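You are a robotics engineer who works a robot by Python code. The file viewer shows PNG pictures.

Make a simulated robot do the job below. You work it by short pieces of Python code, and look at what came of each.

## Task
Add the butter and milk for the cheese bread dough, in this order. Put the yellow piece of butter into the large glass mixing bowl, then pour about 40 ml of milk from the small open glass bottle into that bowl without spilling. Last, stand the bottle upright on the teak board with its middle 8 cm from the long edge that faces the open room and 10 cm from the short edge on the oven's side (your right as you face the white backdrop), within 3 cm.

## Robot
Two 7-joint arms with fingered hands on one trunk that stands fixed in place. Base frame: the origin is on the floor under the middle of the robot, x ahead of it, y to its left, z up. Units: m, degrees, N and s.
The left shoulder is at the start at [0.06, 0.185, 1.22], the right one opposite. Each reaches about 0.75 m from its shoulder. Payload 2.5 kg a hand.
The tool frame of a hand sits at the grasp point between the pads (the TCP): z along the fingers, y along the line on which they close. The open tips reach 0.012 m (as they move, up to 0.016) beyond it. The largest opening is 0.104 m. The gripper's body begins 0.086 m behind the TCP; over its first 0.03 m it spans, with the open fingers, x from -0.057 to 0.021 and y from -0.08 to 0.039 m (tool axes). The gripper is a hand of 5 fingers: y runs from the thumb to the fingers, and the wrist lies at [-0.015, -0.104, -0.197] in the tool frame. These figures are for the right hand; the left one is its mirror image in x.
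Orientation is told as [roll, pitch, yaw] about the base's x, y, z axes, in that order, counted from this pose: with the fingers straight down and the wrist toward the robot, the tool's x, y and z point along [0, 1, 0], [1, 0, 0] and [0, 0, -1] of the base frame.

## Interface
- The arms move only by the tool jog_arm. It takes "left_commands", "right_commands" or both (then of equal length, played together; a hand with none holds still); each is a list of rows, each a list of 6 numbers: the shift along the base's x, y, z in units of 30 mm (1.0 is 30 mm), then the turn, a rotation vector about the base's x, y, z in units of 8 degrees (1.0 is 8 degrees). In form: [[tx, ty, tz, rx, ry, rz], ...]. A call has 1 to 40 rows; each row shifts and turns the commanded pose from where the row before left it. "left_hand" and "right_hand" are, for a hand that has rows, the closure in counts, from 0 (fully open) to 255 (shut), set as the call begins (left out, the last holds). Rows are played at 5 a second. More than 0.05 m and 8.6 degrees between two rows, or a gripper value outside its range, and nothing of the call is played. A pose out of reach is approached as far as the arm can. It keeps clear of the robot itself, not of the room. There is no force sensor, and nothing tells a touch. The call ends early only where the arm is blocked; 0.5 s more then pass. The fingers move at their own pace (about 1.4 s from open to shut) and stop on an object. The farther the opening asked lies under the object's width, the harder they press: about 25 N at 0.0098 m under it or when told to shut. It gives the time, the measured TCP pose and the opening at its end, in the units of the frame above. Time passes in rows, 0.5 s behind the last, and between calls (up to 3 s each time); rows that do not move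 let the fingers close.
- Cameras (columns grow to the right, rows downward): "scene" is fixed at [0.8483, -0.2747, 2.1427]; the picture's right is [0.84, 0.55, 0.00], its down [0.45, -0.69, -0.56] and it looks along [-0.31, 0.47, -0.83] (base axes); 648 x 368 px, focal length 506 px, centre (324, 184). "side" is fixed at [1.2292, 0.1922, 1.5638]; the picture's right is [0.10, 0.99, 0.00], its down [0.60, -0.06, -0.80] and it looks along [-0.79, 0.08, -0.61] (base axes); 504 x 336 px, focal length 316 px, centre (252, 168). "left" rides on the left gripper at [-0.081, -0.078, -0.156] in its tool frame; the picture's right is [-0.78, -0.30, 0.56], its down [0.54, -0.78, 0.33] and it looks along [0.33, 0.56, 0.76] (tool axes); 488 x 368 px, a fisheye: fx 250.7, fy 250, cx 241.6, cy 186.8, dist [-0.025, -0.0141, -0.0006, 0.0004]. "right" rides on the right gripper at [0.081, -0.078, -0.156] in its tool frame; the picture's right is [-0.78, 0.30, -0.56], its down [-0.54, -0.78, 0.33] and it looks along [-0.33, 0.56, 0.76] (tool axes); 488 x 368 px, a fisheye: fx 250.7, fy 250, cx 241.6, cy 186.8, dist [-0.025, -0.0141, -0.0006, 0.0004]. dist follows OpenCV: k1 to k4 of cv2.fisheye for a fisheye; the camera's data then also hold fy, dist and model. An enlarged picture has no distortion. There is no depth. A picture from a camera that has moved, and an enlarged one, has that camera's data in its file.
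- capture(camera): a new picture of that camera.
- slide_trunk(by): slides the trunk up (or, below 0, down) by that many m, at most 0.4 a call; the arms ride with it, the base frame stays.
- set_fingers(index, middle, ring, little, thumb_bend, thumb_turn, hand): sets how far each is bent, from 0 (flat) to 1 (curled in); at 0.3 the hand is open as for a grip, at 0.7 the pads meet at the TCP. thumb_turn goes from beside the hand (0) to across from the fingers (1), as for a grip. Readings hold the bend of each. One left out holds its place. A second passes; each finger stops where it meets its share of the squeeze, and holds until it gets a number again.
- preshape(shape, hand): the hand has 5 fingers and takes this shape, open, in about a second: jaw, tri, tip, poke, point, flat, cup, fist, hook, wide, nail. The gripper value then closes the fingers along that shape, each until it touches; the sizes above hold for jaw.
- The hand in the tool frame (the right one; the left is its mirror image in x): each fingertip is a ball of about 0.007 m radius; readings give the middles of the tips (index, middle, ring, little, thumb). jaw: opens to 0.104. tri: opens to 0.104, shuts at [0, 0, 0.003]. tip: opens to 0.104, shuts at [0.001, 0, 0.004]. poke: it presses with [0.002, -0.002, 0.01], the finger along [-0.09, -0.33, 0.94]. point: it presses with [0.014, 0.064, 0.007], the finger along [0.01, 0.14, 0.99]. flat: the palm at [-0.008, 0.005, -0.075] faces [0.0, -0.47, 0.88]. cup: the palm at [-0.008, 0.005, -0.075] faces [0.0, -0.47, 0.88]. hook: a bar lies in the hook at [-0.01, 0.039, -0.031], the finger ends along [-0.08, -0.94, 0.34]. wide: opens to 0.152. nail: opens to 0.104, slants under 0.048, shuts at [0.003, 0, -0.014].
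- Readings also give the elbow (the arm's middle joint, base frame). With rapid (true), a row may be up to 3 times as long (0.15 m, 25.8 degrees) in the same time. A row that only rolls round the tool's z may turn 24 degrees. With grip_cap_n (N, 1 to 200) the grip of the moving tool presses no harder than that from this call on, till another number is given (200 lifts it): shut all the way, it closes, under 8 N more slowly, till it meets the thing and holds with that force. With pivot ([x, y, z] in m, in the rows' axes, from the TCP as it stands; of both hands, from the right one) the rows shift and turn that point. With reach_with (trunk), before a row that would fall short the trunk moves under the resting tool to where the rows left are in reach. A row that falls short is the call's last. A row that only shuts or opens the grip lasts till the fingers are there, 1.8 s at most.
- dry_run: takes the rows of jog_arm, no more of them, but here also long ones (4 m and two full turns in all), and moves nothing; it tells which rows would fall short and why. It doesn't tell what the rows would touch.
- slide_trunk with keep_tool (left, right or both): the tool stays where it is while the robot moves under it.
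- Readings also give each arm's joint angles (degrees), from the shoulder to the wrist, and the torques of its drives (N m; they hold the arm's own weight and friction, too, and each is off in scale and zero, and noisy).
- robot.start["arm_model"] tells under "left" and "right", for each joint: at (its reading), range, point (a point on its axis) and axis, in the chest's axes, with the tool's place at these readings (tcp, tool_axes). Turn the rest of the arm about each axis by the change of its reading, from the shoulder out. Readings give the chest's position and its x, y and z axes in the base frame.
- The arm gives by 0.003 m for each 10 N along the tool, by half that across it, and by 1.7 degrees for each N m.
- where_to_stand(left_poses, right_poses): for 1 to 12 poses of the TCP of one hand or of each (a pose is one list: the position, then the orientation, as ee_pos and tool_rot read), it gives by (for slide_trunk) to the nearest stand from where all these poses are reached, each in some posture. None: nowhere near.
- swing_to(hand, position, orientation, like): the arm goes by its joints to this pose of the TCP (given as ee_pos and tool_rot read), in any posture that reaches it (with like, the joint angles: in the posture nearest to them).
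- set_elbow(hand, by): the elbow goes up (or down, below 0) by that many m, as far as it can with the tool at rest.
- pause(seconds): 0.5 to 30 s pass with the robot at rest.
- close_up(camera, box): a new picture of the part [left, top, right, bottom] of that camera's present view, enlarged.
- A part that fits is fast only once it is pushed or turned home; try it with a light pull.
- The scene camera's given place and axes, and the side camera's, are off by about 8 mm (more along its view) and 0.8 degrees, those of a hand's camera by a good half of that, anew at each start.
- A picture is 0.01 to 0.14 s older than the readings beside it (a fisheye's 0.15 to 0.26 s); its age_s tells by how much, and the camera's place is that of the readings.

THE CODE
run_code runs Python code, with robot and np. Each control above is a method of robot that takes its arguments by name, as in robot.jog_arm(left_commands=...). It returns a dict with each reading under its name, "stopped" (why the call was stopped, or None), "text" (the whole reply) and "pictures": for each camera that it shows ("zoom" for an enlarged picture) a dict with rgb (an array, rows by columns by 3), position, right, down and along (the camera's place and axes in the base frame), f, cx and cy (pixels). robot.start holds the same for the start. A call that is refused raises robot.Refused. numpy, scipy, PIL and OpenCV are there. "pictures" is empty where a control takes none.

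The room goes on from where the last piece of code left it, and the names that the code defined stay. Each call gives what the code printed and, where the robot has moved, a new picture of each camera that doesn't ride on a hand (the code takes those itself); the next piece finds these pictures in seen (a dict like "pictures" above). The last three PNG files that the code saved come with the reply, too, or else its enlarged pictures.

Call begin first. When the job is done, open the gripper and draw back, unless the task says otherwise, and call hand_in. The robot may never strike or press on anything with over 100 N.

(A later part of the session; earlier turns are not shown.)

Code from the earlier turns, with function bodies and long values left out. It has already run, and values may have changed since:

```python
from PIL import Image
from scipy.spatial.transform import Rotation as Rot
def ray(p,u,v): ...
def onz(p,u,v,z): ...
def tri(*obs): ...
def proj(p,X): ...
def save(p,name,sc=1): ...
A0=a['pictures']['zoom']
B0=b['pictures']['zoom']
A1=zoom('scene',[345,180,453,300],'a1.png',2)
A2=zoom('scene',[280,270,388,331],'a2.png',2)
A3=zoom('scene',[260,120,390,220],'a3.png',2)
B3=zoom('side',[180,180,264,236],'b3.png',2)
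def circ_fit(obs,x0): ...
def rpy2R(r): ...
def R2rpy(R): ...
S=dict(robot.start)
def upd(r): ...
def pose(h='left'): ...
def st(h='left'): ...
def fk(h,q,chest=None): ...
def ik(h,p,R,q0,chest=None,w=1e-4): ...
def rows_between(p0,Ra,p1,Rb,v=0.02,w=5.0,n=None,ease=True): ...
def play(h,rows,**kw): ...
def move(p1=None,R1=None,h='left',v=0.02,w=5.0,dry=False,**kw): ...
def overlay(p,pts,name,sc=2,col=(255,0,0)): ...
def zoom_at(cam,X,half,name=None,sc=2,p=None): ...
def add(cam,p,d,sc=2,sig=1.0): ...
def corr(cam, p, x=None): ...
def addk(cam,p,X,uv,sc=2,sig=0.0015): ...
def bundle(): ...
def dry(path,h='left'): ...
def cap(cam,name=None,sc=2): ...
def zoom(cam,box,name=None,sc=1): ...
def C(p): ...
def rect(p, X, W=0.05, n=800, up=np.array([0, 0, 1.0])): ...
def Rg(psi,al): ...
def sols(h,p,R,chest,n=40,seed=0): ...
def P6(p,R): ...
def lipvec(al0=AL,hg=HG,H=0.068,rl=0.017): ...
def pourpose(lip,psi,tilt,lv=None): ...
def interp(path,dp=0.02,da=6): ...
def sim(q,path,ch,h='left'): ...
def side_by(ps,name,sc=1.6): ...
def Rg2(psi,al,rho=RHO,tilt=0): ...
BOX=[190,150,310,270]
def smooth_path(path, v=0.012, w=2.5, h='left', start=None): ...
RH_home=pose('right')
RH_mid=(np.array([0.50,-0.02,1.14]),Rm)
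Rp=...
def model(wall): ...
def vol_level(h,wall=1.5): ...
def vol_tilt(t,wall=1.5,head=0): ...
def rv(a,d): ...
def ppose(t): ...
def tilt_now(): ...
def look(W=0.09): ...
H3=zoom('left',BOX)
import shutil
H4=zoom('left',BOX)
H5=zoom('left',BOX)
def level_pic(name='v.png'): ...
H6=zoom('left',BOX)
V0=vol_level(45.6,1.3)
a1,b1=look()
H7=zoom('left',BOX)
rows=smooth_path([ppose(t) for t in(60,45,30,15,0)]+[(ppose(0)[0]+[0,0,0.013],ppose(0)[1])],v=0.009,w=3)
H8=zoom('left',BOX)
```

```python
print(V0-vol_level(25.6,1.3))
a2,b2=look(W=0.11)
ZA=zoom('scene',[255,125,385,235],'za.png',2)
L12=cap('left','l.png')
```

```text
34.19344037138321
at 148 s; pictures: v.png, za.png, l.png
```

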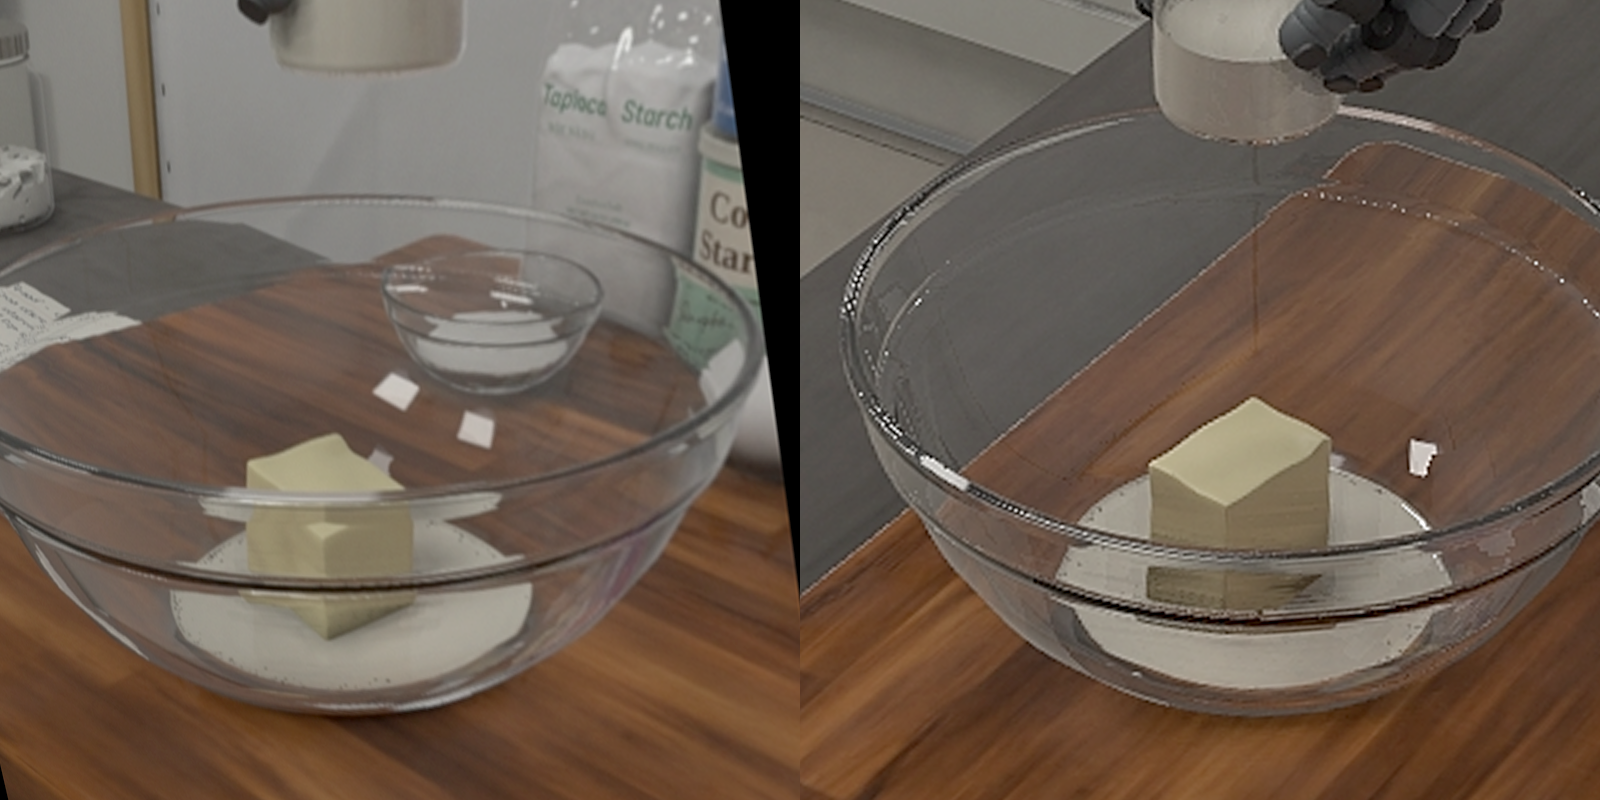

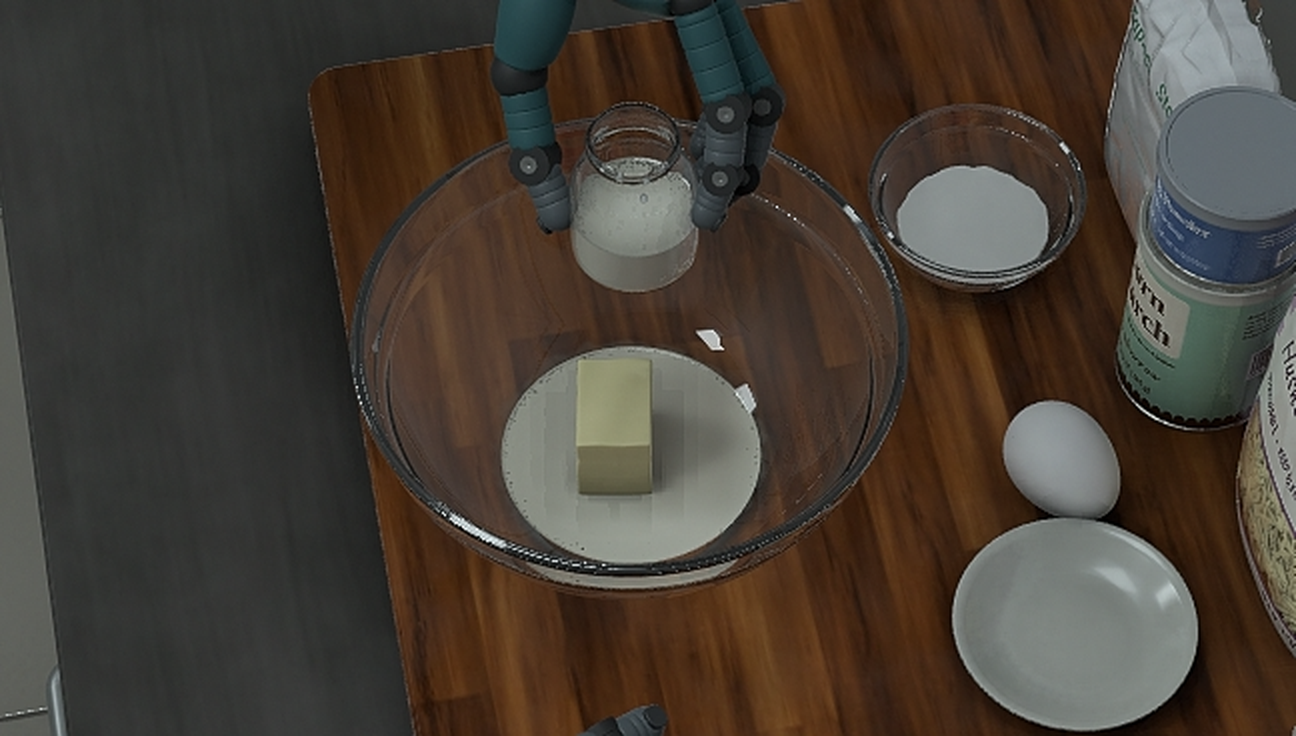

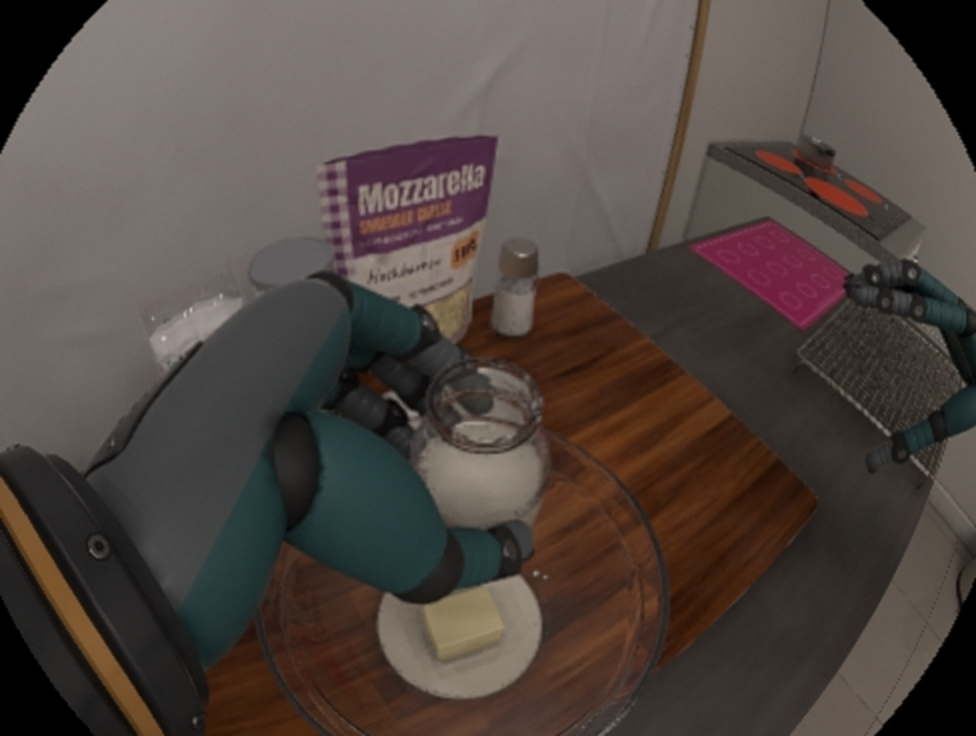

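```python
rows=smooth_path([ppose(t) for t in(0,15,30,45,60,66)],v=0.009,w=2.5)
r=play('left',rows)
rows=smooth_path([ppose(t) for t in(71,75.5)],v=0.008,w=0.9)
r=play('left',rows);st();print(tilt_now())
a1,b1=look()
r=upd(robot.pause(seconds=3.5));print(tilt_now())
rows=smooth_path([ppose(t) for t in(60,45,30,15,0)]+[(ppose(0)[0]+[0,0,0.013],ppose(0)[1])],v=0.009,w=3)
r=play('left',rows);st();print(S['left_fingertips'])
r=upd(robot.pause(seconds=2))
Image.fromarray(np.hstack([a1['rgb'],b1['rgb']])).save('v0.png')
V_3=level_pic('v2.png')
```

```text
t 157.8 left [0.3875, 0.4135, 1.0024] [34.2, -1.5, 22.3] w 0.0396 q [109.0, 78.7, -98.1, 124.3, 48.6, -104.9, 46.8] elb [0.1286, 0.4478, 1.144] chest [0.0037, 0.0019, 1.1218]
75.39950636035485
75.39950636035485
t 169.6 left [0.3994, 0.3892, 1.0999] [-41.2, -8.1, 29.2] w 0.0396 q [122.0, 108.3, -89.2, 112.1, 96.5, -63.2, 45.5] elb [0.0026, 0.4485, 1.0884] chest [0.0045, 0.0029, 1.1208]
[[-0.0055, 0.0288, 0.0039], [0.0122, 0.028, 0.004], [0.0276, 0.0207, 0.0003], [0.0426, 0.0231, -0.012], [0.0001, -0.0304, 0.0025]]
5.5637585341548075
at 172 s; pictures: scene, side, v.png, v0.png, v2.png
```

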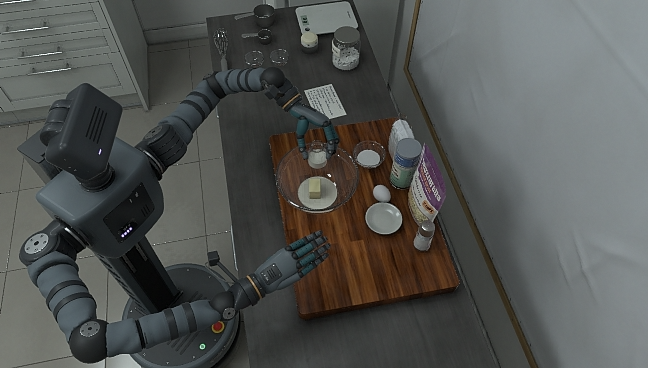

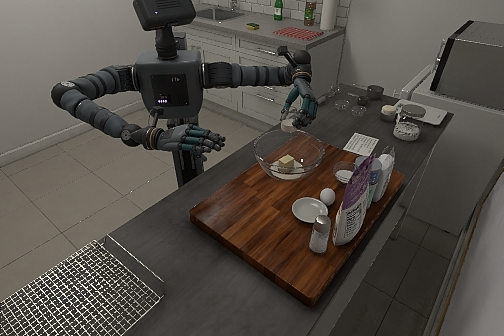

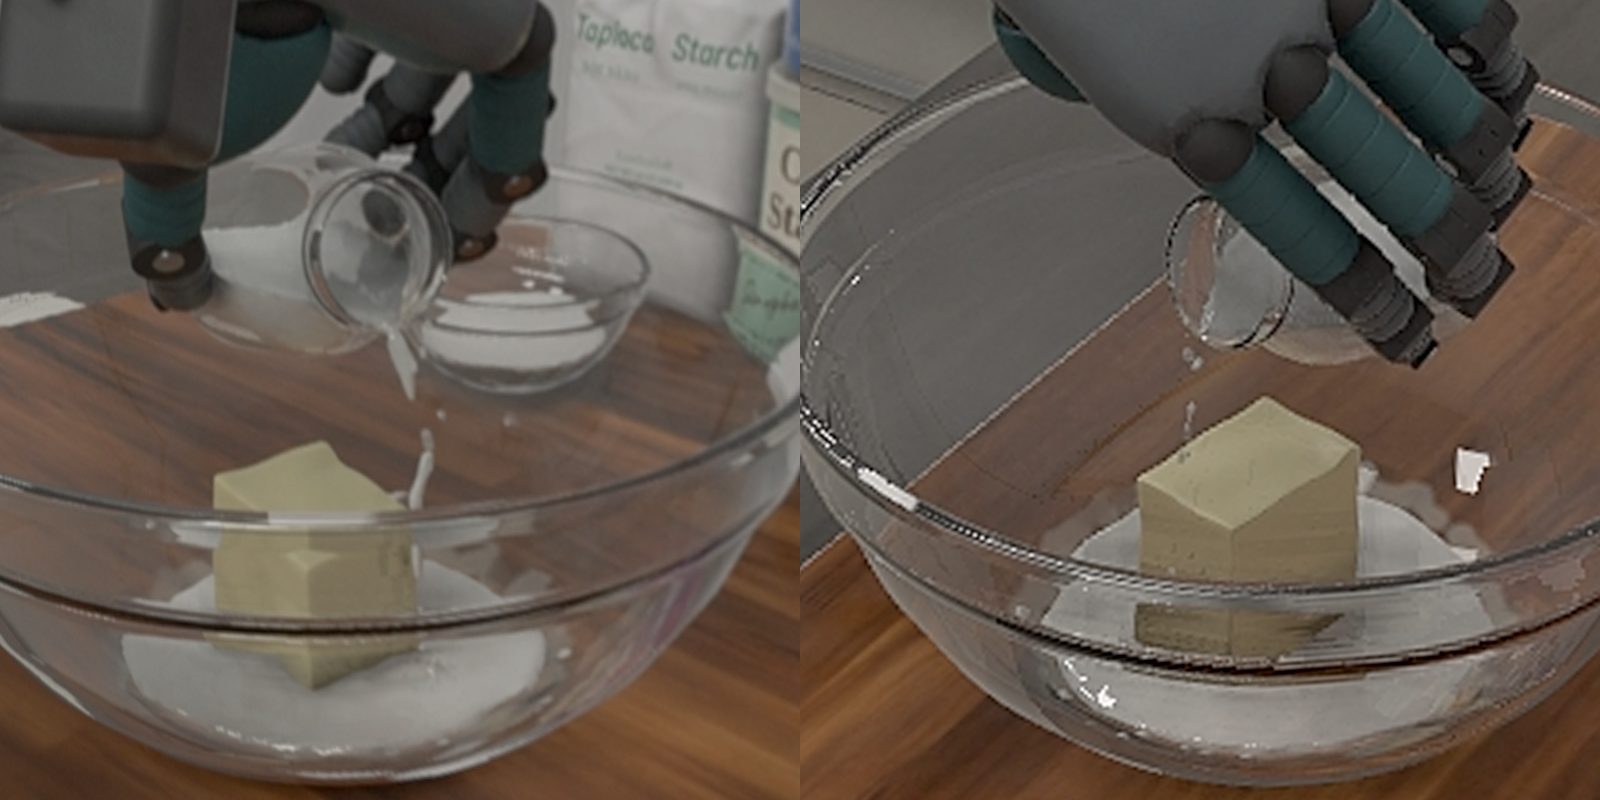

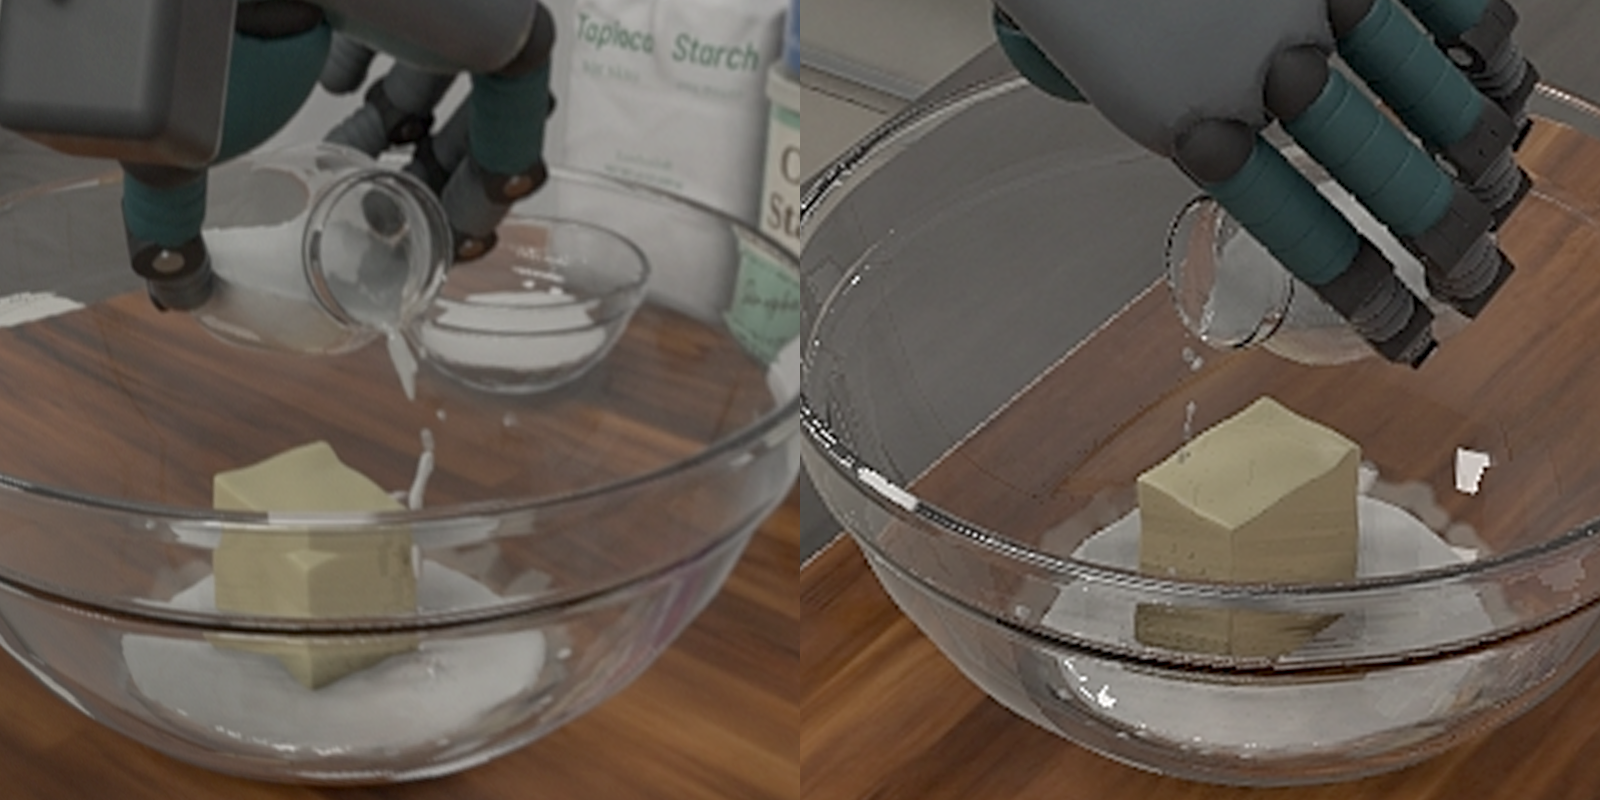

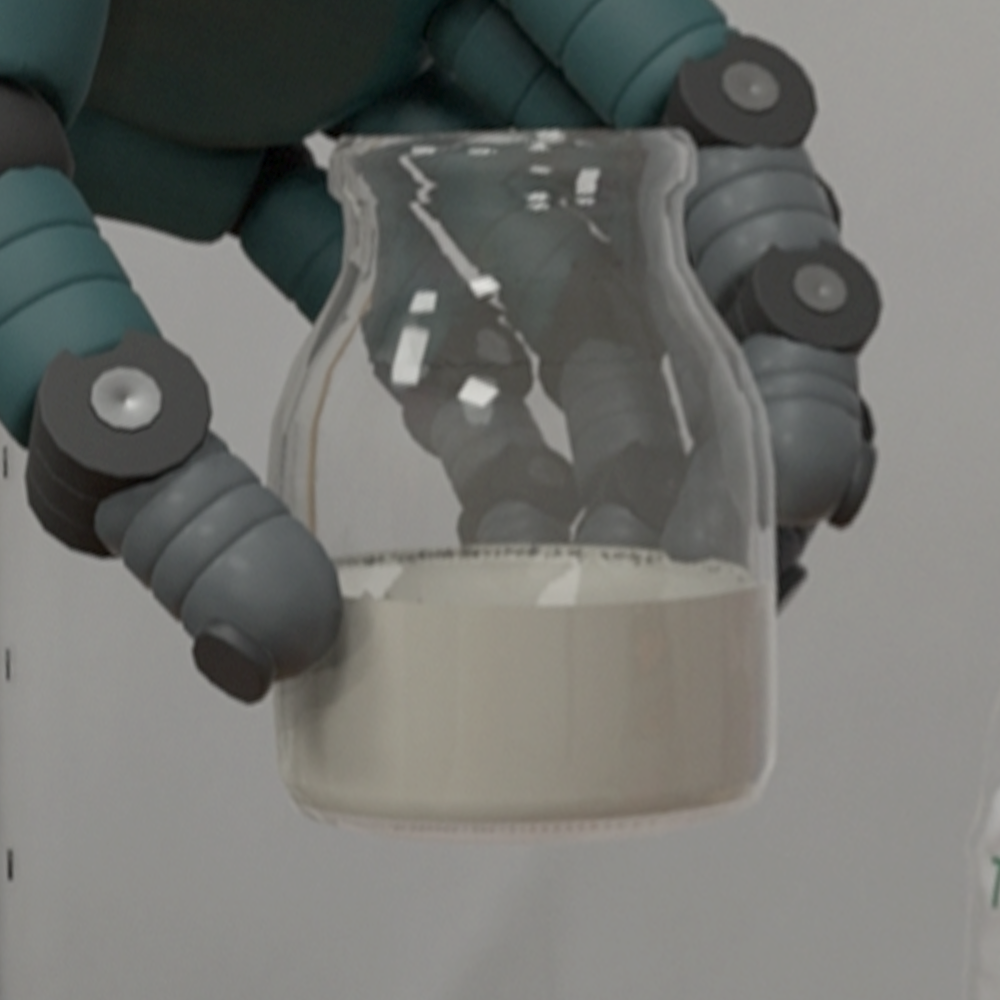

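```python
rows=smooth_path([ppose(t) for t in(0,15,30,45,60,69)],v=0.009,w=2.5)
r=play('left',rows)
rows=smooth_path([ppose(t) for t in(73,77.3)],v=0.008,w=0.9)
r=play('left',rows);st();print(tilt_now())
r=upd(robot.pause(seconds=4));print(tilt_now())
rows=smooth_path([ppose(t) for t in(60,45,30,15,0)]+[(ppose(0)[0]+[0,0,0.013],ppose(0)[1])],v=0.009,w=3)
r=play('left',rows);st();print(S['left_fingertips'])
r=upd(robot.pause(seconds=3))
V_4=level_pic('v2.png')
pl,Rl2=pose()
Zs=zoom_at('side',pl+[0,0,0.005],28);Vs=rect(Zs,pl+[0,0,0.005],W=0.05,n=1000);save(Vs,'v.png')
H9=zoom('left',BOX);side_by([H8,H9],'h.png')
```

```text
t 181.5 left [0.3862, 0.4126, 1.0049] [35.8, -1.7, 21.9] w 0.0396 q [106.4, 78.1, -95.8, 124.9, 47.3, -106.5, 46.2] elb [0.1325, 0.4454, 1.1403] chest [0.0035, 0.0033, 1.1201]
76.95671561091243
76.95671561091243
t 192.3 left [0.4005, 0.391, 1.099] [-40.9, -7.6, 29.1] w 0.0396 q [121.3, 107.7, -88.9, 111.4, 96.6, -63.4, 45.4] elb [0.0055, 0.4506, 1.0875] chest [0.0035, 0.0023, 1.1204]
[[-0.0055, 0.0288, 0.0039], [0.0122, 0.028, 0.004], [0.0276, 0.0207, 0.0003], [0.0426, 0.0231, -0.012], [0.0001, -0.0304, 0.0025]]
5.669951753491526
at 195 s; pictures: scene, side, v2.png, v.png, h.png
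```

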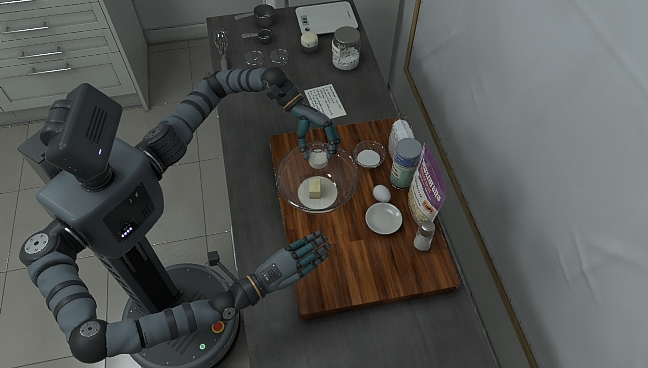

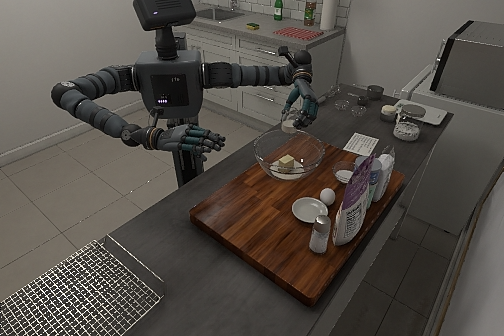

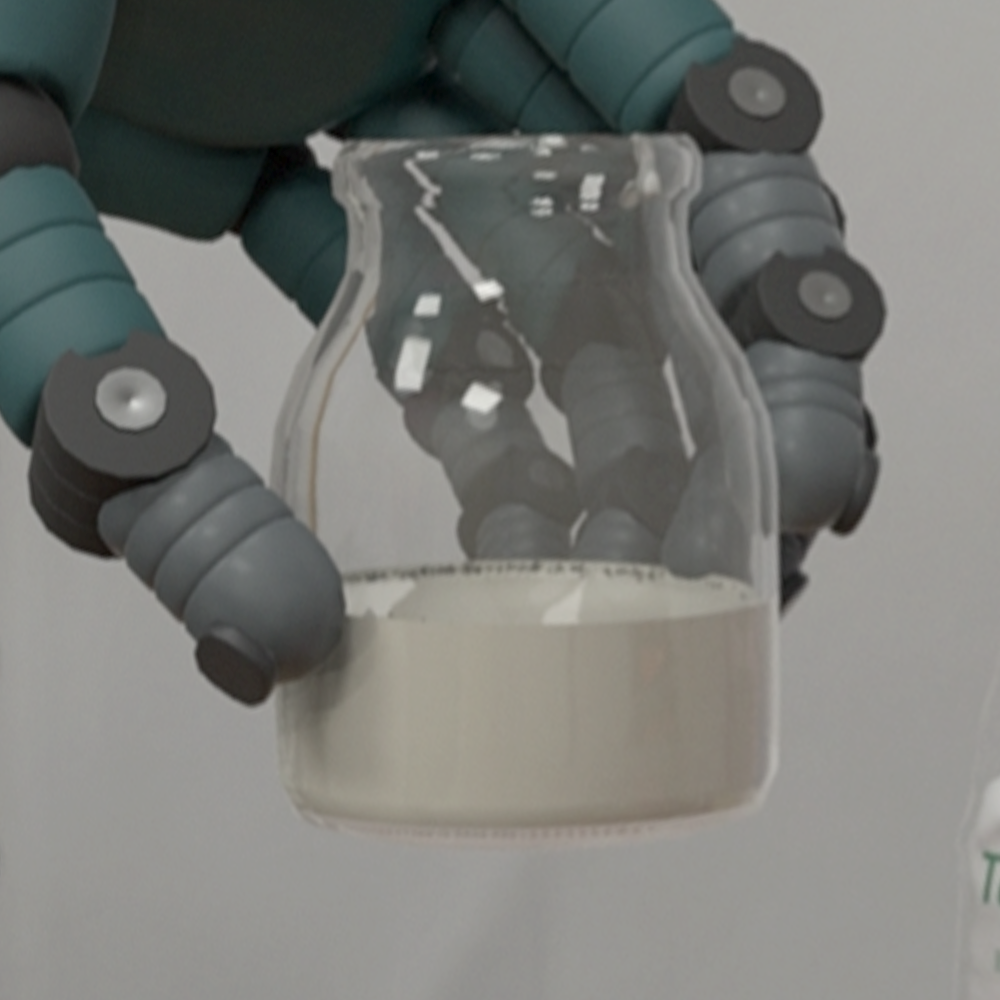

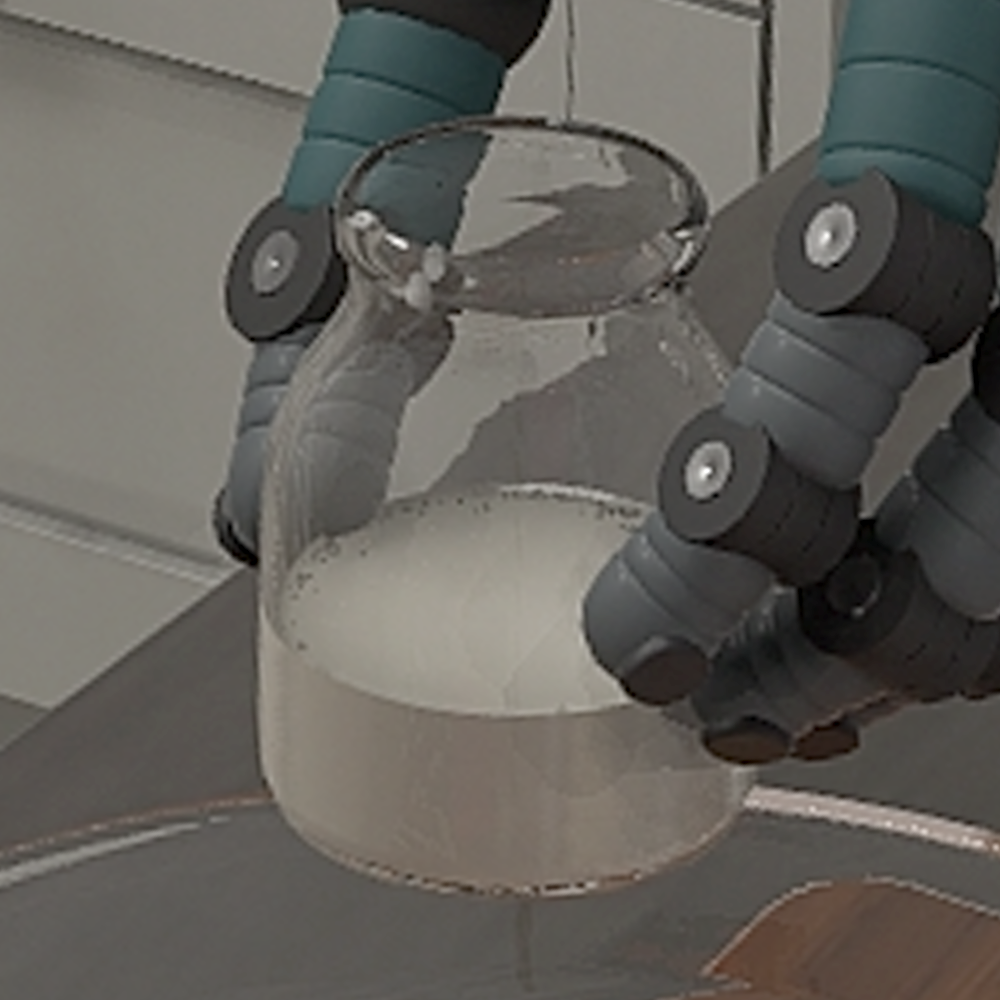

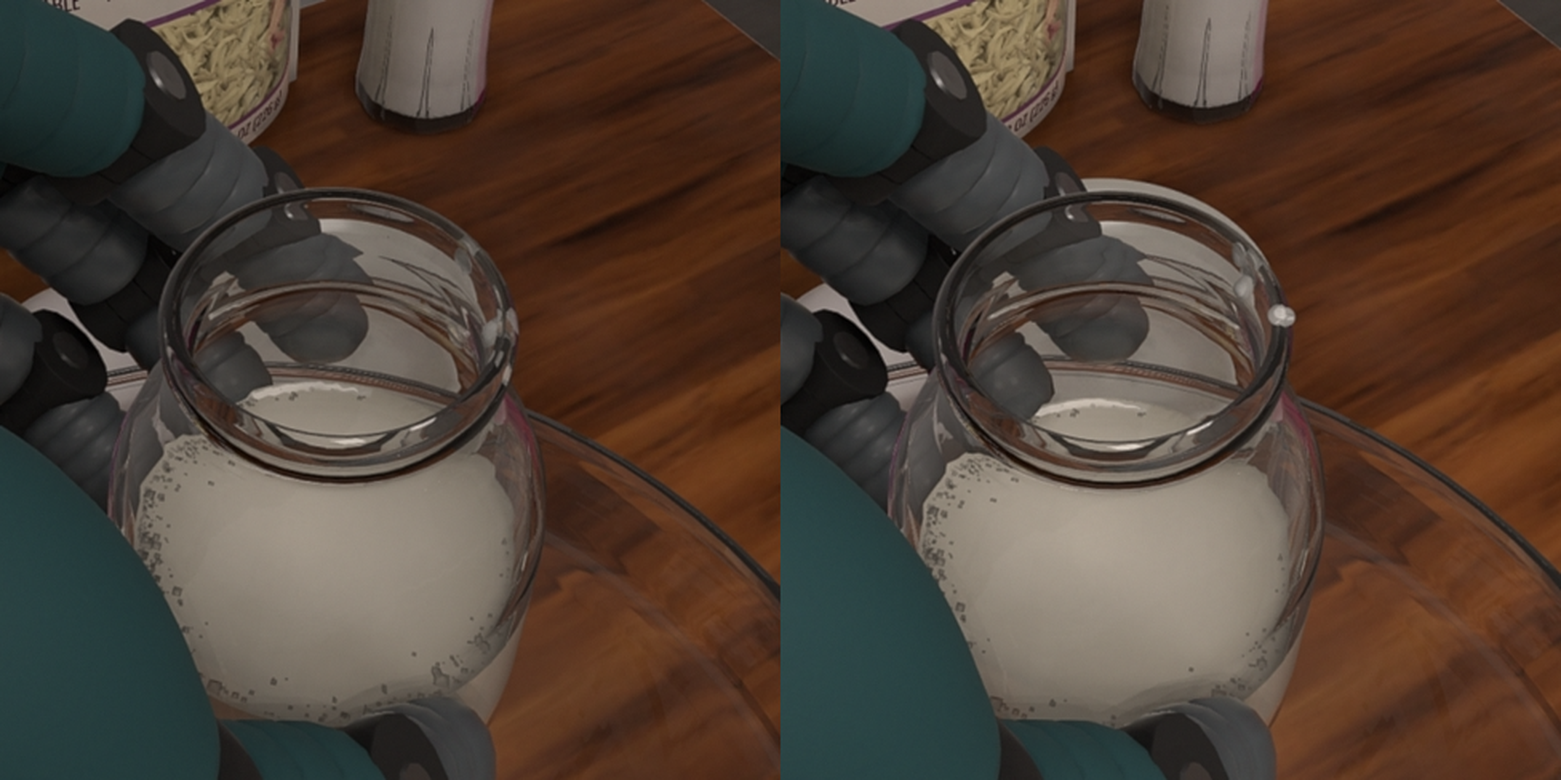

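```python
print(V0-vol_level(21.8,1.3),vol_level(45.6,2)-vol_level(21.8,2))
rows=smooth_path([RH_mid,RH_home],v=0.02,w=5,h='right')
t=robot.dry_run(right_commands=rows)['text'];print(len(rows),t)
if t.startswith('every'): r=play('right',rows);st('right');st()
for p_,c_ in((A2,'scene'),(B3,'side'),(A3,'scene')): p_['_cam']=c_
zb=0.898
longp=np.array([onz(C(p),u/2,v/2,zb)[:2] for p,pts in[(A2,[(133,0),(210,470)]),(B3,[(135,345),(627,0)]),(A3,[(238,150),(335,730)])] for u,v in pts])
shortp=np.array([onz(C(p),u/2,v/2,zb)[:2] for p,pts in[(A2,[(366,530),(1290,358)]),(B3,[(166,446),(490,671)]),(A1,[(560,735),(985,660)])] for u,v in pts])
dl=np.linalg.svd(longp-longp.mean(0))[2][0];dl*=np.sign(dl[1]);ds=np.array([dl[1],-dl[0]])
print(dl,ds,longp@ds,shortp@dl)
L_off=(longp@ds).mean();S_off=(shortp@dl).mean()
target=ds*(L_off+0.08)+dl*(S_off+0.10);print(target)
```

```text
40.97928050313716 38.56982030950322
26 every row is in reach
right fingertips at the last pose, as now bent (base frame): [[0.379, -0.137, 1.211], [0.38, -0.154, 1.21], [0.38, -0.171, 1.214], [0.378, -0.186, 1.233], [0.262, -0.143, 1.213]]
t 201.0 right [0.3203, -0.1438, 1.2136] [-0.6, 0.6, 0.0] w 0.1041 q [150.7, 48.5, -88.2, 110.4, -67.9, 102.9, -115.6] elb [0.1546, -0.3743, 1.2885] chest [0.0023, 0.0018, 1.1195]
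t 201.0 left [0.4006, 0.391, 1.0989] [-40.9, -7.6, 29.1] w 0.04 q [121.2, 107.4, -89.0, 111.0, 96.6, -63.3, 45.2] elb [0.0077, 0.4481, 1.0856] chest [0.0023, 0.0018, 1.1195]
[-0.6908  0.7231] [0.7231 0.6908] [0.4465 0.4463 0.4447 0.445  0.4456 0.4459] [-0.3353 -0.3346 -0.3345 -0.3334 -0.3337 -0.3349]
[0.542  0.1936]
at 201 s; pictures: scene, side
```

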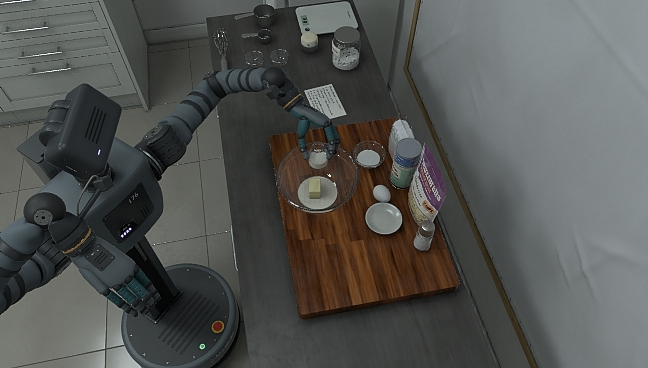

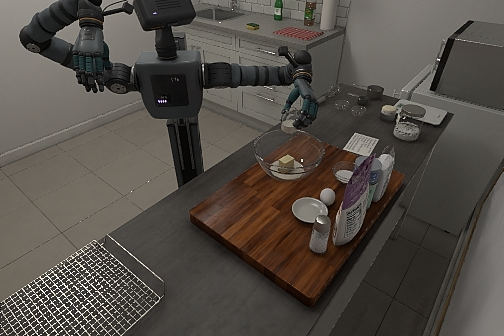

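```python
Rfix=Rot.from_rotvec(np.radians([1.9,1.0,0])).as_matrix()@Rl2
def Rp_(dpsi): return rv([0,0,1],dpsi)@Rfix
off=Rp_(38)@Rl2.T@np.array([0.001,0.001,0])
T=np.r_[target-off[:2],0.9293]
path=[([0.48,0.30,1.09],Rp_(15)),([T[0],T[1],1.04],Rp_(38)),(T+[0,0,0.02],Rp_(38))]
r=dry(path+[(T,Rp_(38))])
sim(np.array(S['left_joint angles']),[pose()]+path+[(T,Rp_(38))],None)
print(R2rpy(Rp_(38)),(np.array(S['left_fingertips'])@Rp_(38).T)[:,2]+T[2])
rows=smooth_path(path[:2],v=0.011,w=2.5)
r=play('left',rows);st()
```

```text
every row is in reach
left fingertips at the last pose, as now bent (base frame): [[0.56, 0.215, 0.934], [0.547, 0.221, 0.923], [0.531, 0.221, 0.915], [0.514, 0.231, 0.915], [0.532, 0.164, 0.923]]
   [116.  85. -94. 123.  62. -67.  96.] elb [0.1  0.45 1.14] wr [0.3  0.31 1.22] 
   [106.  45. -99. 115.  45. -96. 144.] elb [0.26 0.36 1.17] wr [0.37 0.13 1.17] 
   [  96.   44. -106.  115.   33.  -92.  154.] elb [0.27 0.36 1.13] wr [0.37 0.13 1.08] 
   [  93.   44. -107.  114.   30.  -91.  156.] elb [0.27 0.36 1.12] wr [0.37 0.13 1.06] 
[-38.7342  -7.6449  66.8127] [0.9335 0.9224 0.9147 0.9152 0.9233]
t 207.0 left [0.5414, 0.1908, 1.0407] [-38.5, -7.9, 66.9] w 0.0397 q [105.9, 45.0, -98.4, 115.5, 44.3, -97.4, 144.4] elb [0.2593, 0.3654, 1.177] chest [0.0037, -0.001, 1.1228]
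at 207 s; pictures: scene, side
```

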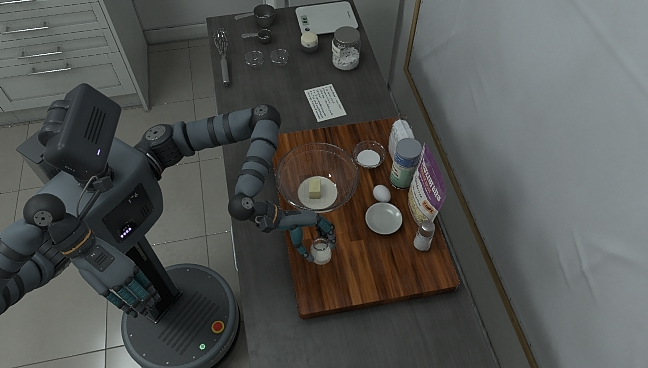

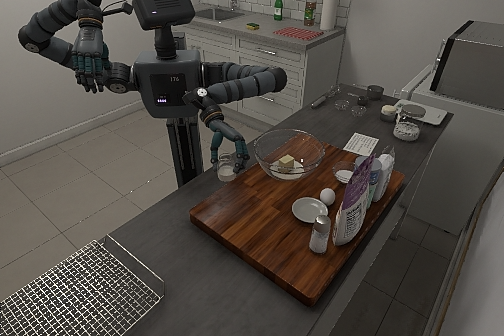

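```python
r=move(T+[0,0,0.01],Rp_(38),v=0.01)
r=upd(robot.pause(seconds=0.5))
p,R=pose()
a=rect(zoom_at('side',p,32),p,W=0.07);b=rect(zoom_at('scene',p,32),p,W=0.07)
Image.fromarray(np.hstack([a['rgb'],b['rgb']])).save('v.png')
H10=zoom('left',BOX);side_by([H9,H10],'h.png')
```

```text
t 210.1 left [0.5425, 0.1915, 0.939] [-39.0, -7.6, 66.8] w 0.0398 q [94.9, 44.2, -107.3, 115.3, 31.1, -91.8, 155.5] elb [0.2705, 0.3613, 1.1295] chest [0.0039, 0.0011, 1.1192]
at 211 s; pictures: scene, side, v.png, h.png
```

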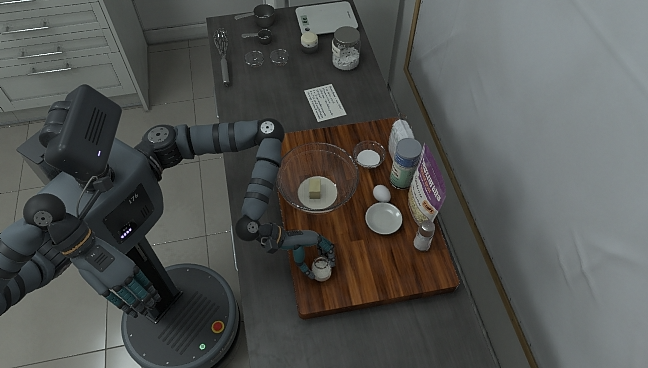

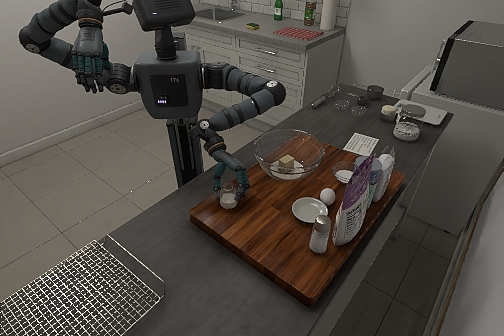

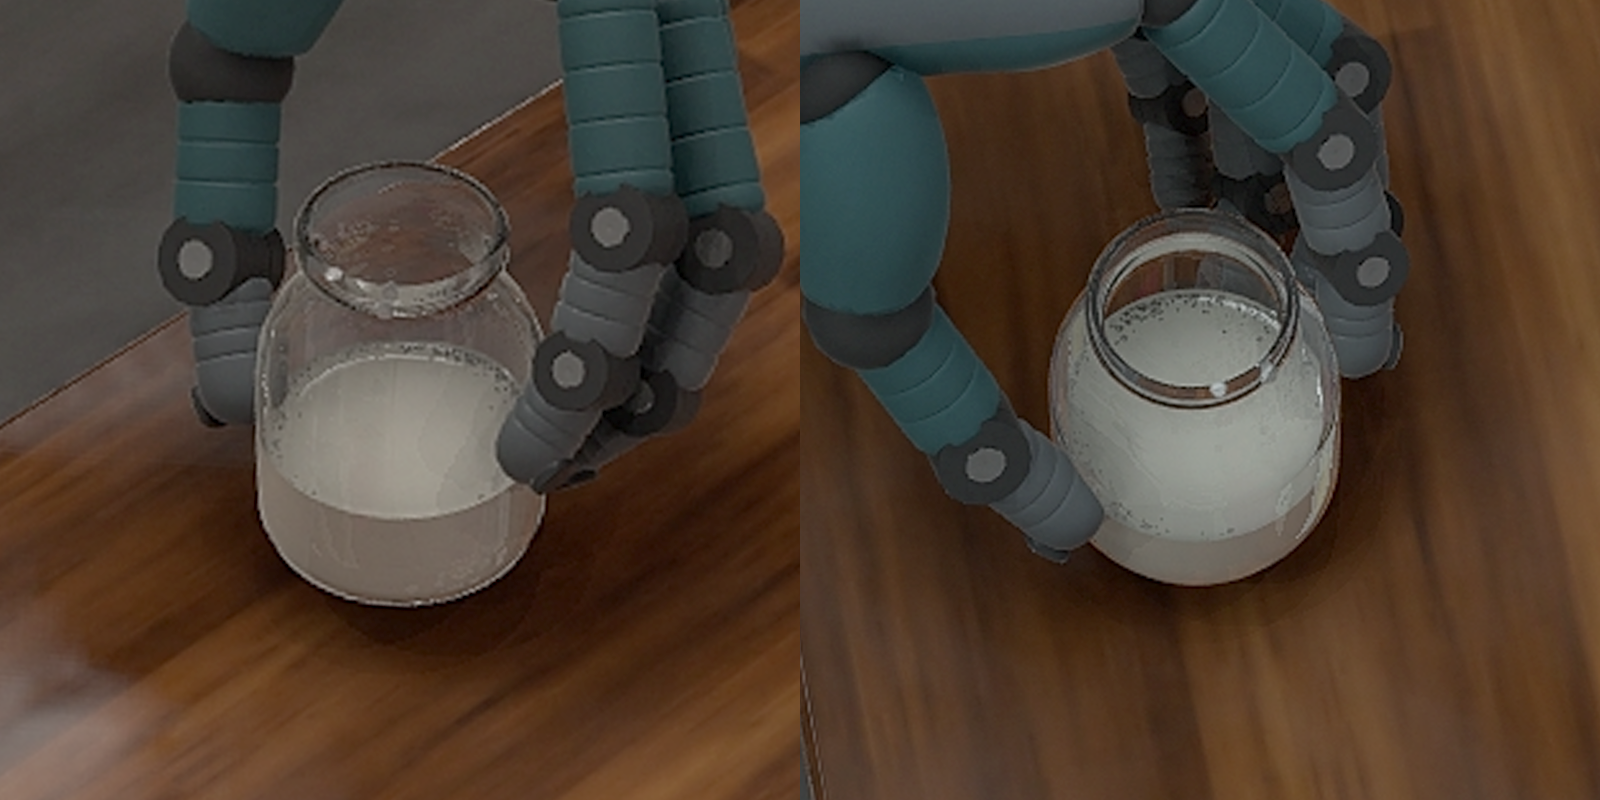

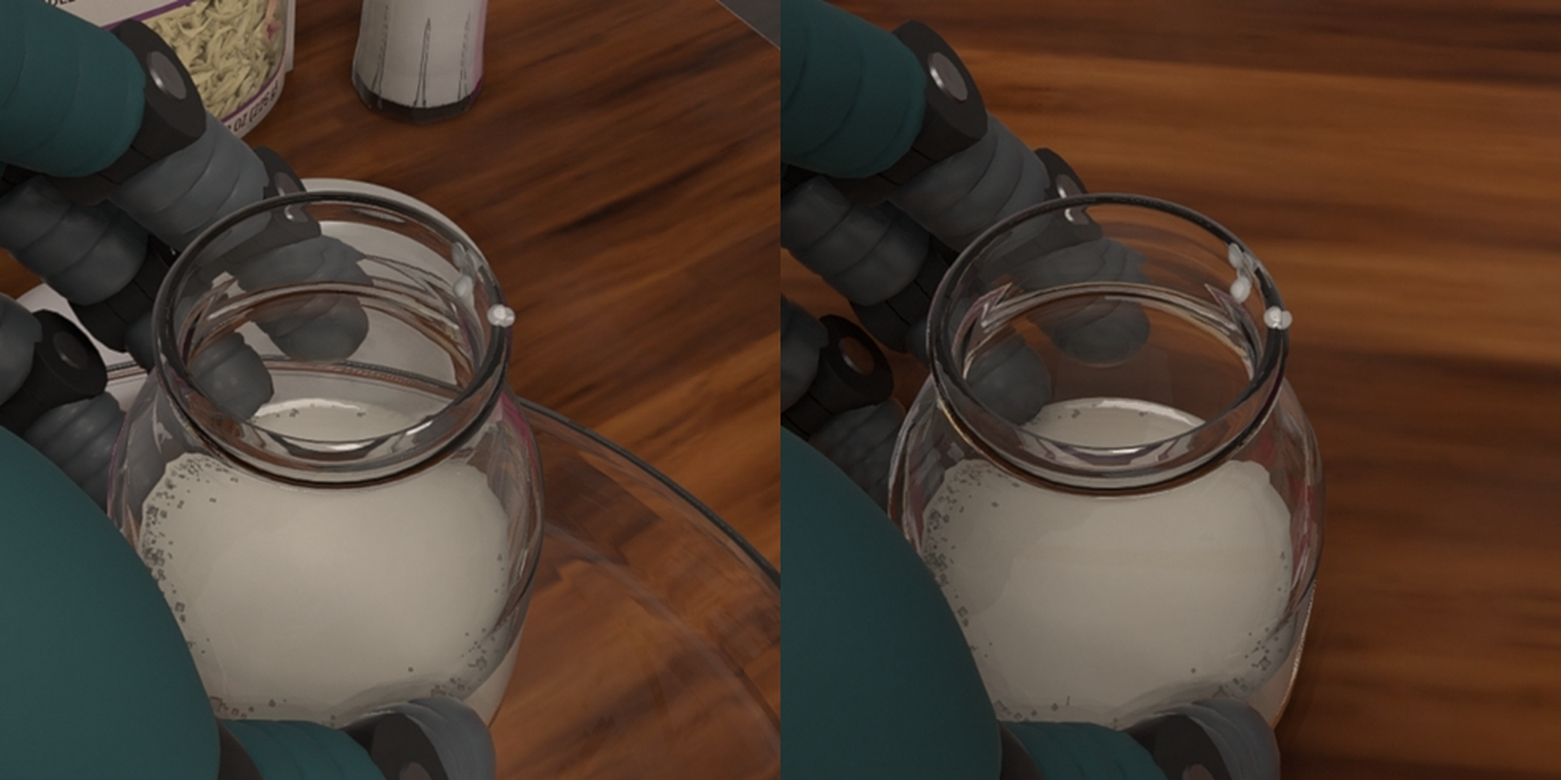

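```python
r=move(T+[0,0,-0.0007],Rp_(38),v=0.0025)
r=play('left',[[0,0,0,0,0,0]]*5,left_hand=60);st();print(S['left_fingertips'])
r=upd(robot.pause(seconds=1))
p,R=pose()
a=rect(zoom_at('side',p,36),p,W=0.08);b=rect(zoom_at('scene',p,36),p,W=0.08)
Image.fromarray(np.hstack([a['rgb'],b['rgb']])).save('v.png')
```

```text
t 212.5 left [0.5411, 0.1915, 0.9293] [-38.7, -7.9, 66.8] w 0.0401 q [93.7, 43.9, -107.7, 115.1, 30.0, -91.8, 156.0] elb [0.2692, 0.359, 1.1264] chest [0.0035, 0.001, 1.1192]
t 214.6 left [0.541, 0.1918, 0.9296] [-38.5, -7.9, 66.9] w 0.0783 q [93.6, 43.9, -107.8, 115.0, 30.0, -91.7, 156.0] elb [0.269, 0.3566, 1.1257] chest [0.0038, 0.001, 1.1192]
[[-0.0069, 0.0454, 0.0041], [0.0109, 0.0469, 0.0043], [0.0264, 0.0469, -0.0004], [0.0431, 0.0489, -0.0149], [0.0002, -0.0476, 0.0029]]
at 216 s; pictures: scene, side, v.png
```

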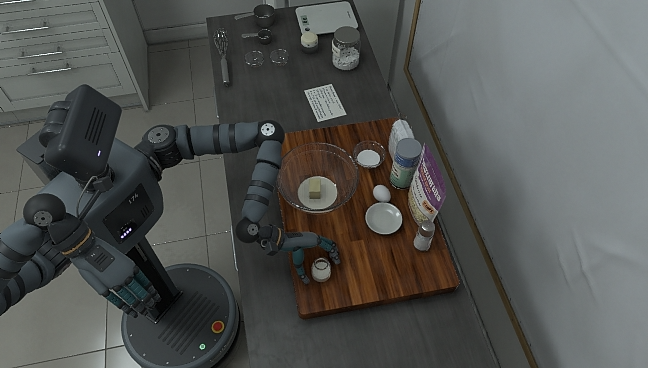

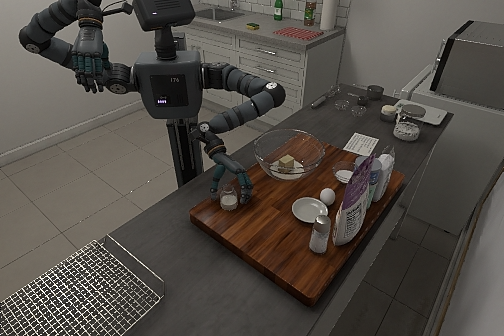

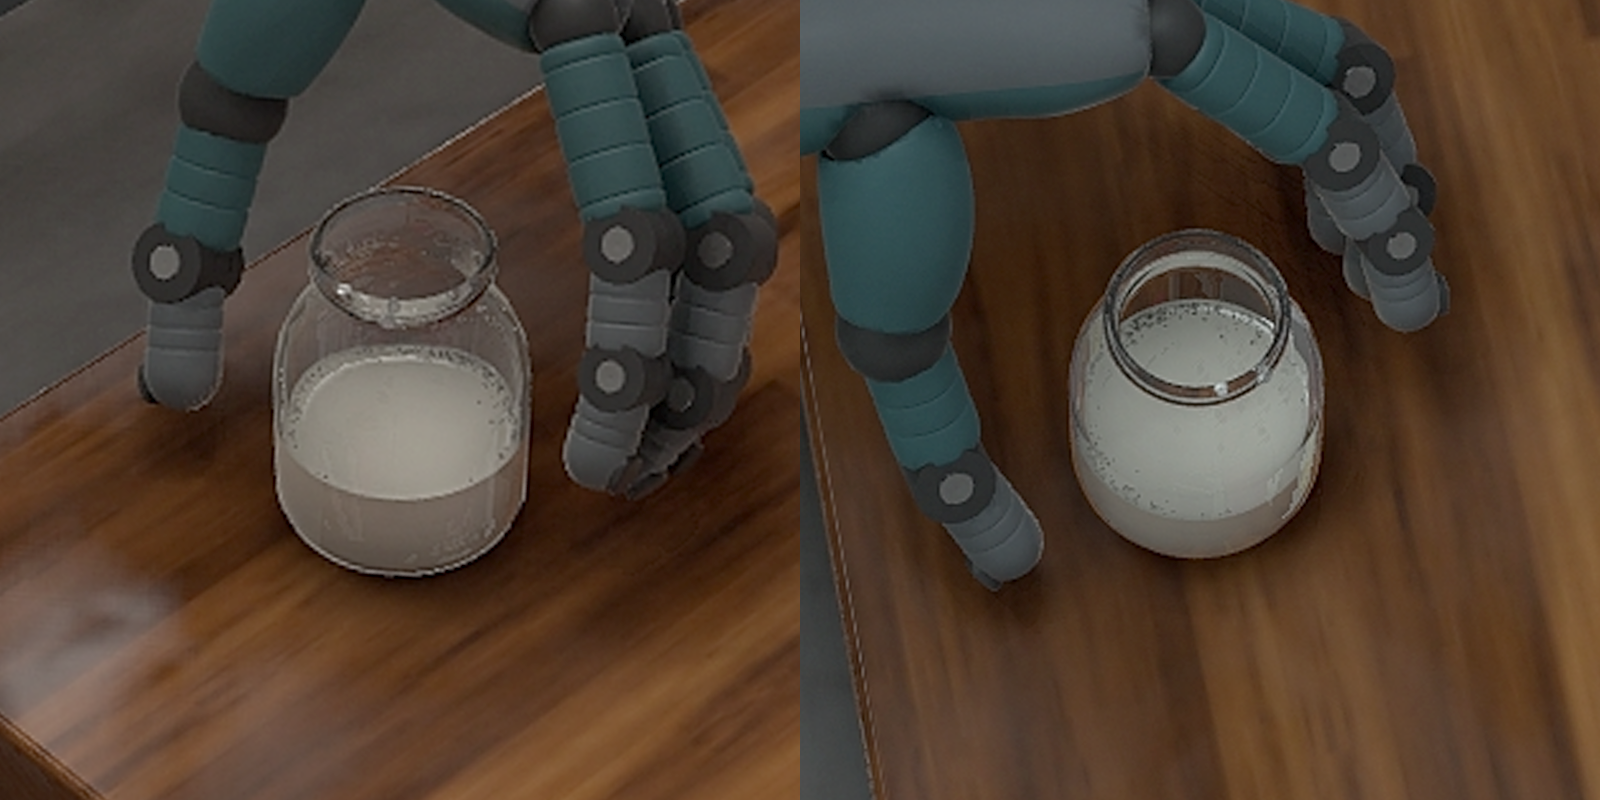

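```python
p,R=pose()
path=[(p-0.03*R[:,2]+[0,0,0.035],R),(p-0.05*R[:,2]+[0,0,0.16],R),(np.array([0.46,0.24,1.24]),R)]
rows=smooth_path(path,v=0.016)
t=robot.dry_run(left_commands=rows)['text'];print(t)
if t.startswith('every'):
    r=play('left',rows);r=play('left',[[0,0,0,0,0,0]]*3,left_hand=0);st()
X=np.r_[target,0.934]
a=rect(zoom_at('side',X,32),X,W=0.06);b=rect(zoom_at('scene',X,32),X,W=0.06)
Image.fromarray(np.hstack([a['rgb'],b['rgb']])).save('v.png')
AF=zoom('scene',[250,100,480,330]);BF=zoom('side',[180,110,420,320])
save(np.hstack([A0['rgb'][:,130:520],AF['rgb'][:,130:520]]),'cmpA.png',2)
save(np.hstack([B0['rgb'][:,60:440],BF['rgb'][:,60:440]]),'cmpB.png',2)
```

```text
every row is in reach
left fingertips at the last pose, as now bent (base frame): [[0.486, 0.28, 1.246], [0.474, 0.288, 1.235], [0.46, 0.294, 1.228], [0.441, 0.304, 1.23], [0.444, 0.197, 1.23]]
t 222.2 left [0.4611, 0.2416, 1.2389] [-38.5, -7.7, 66.8] w 0.0966 q [138.8, 52.2, -91.3, 110.0, 71.6, -107.7, 120.9] elb [0.1774, 0.3869, 1.2548] chest [0.0029, -0.0004, 1.1212]
at 225 s; pictures: scene, side, v.png, cmpA.png, cmpB.png
```

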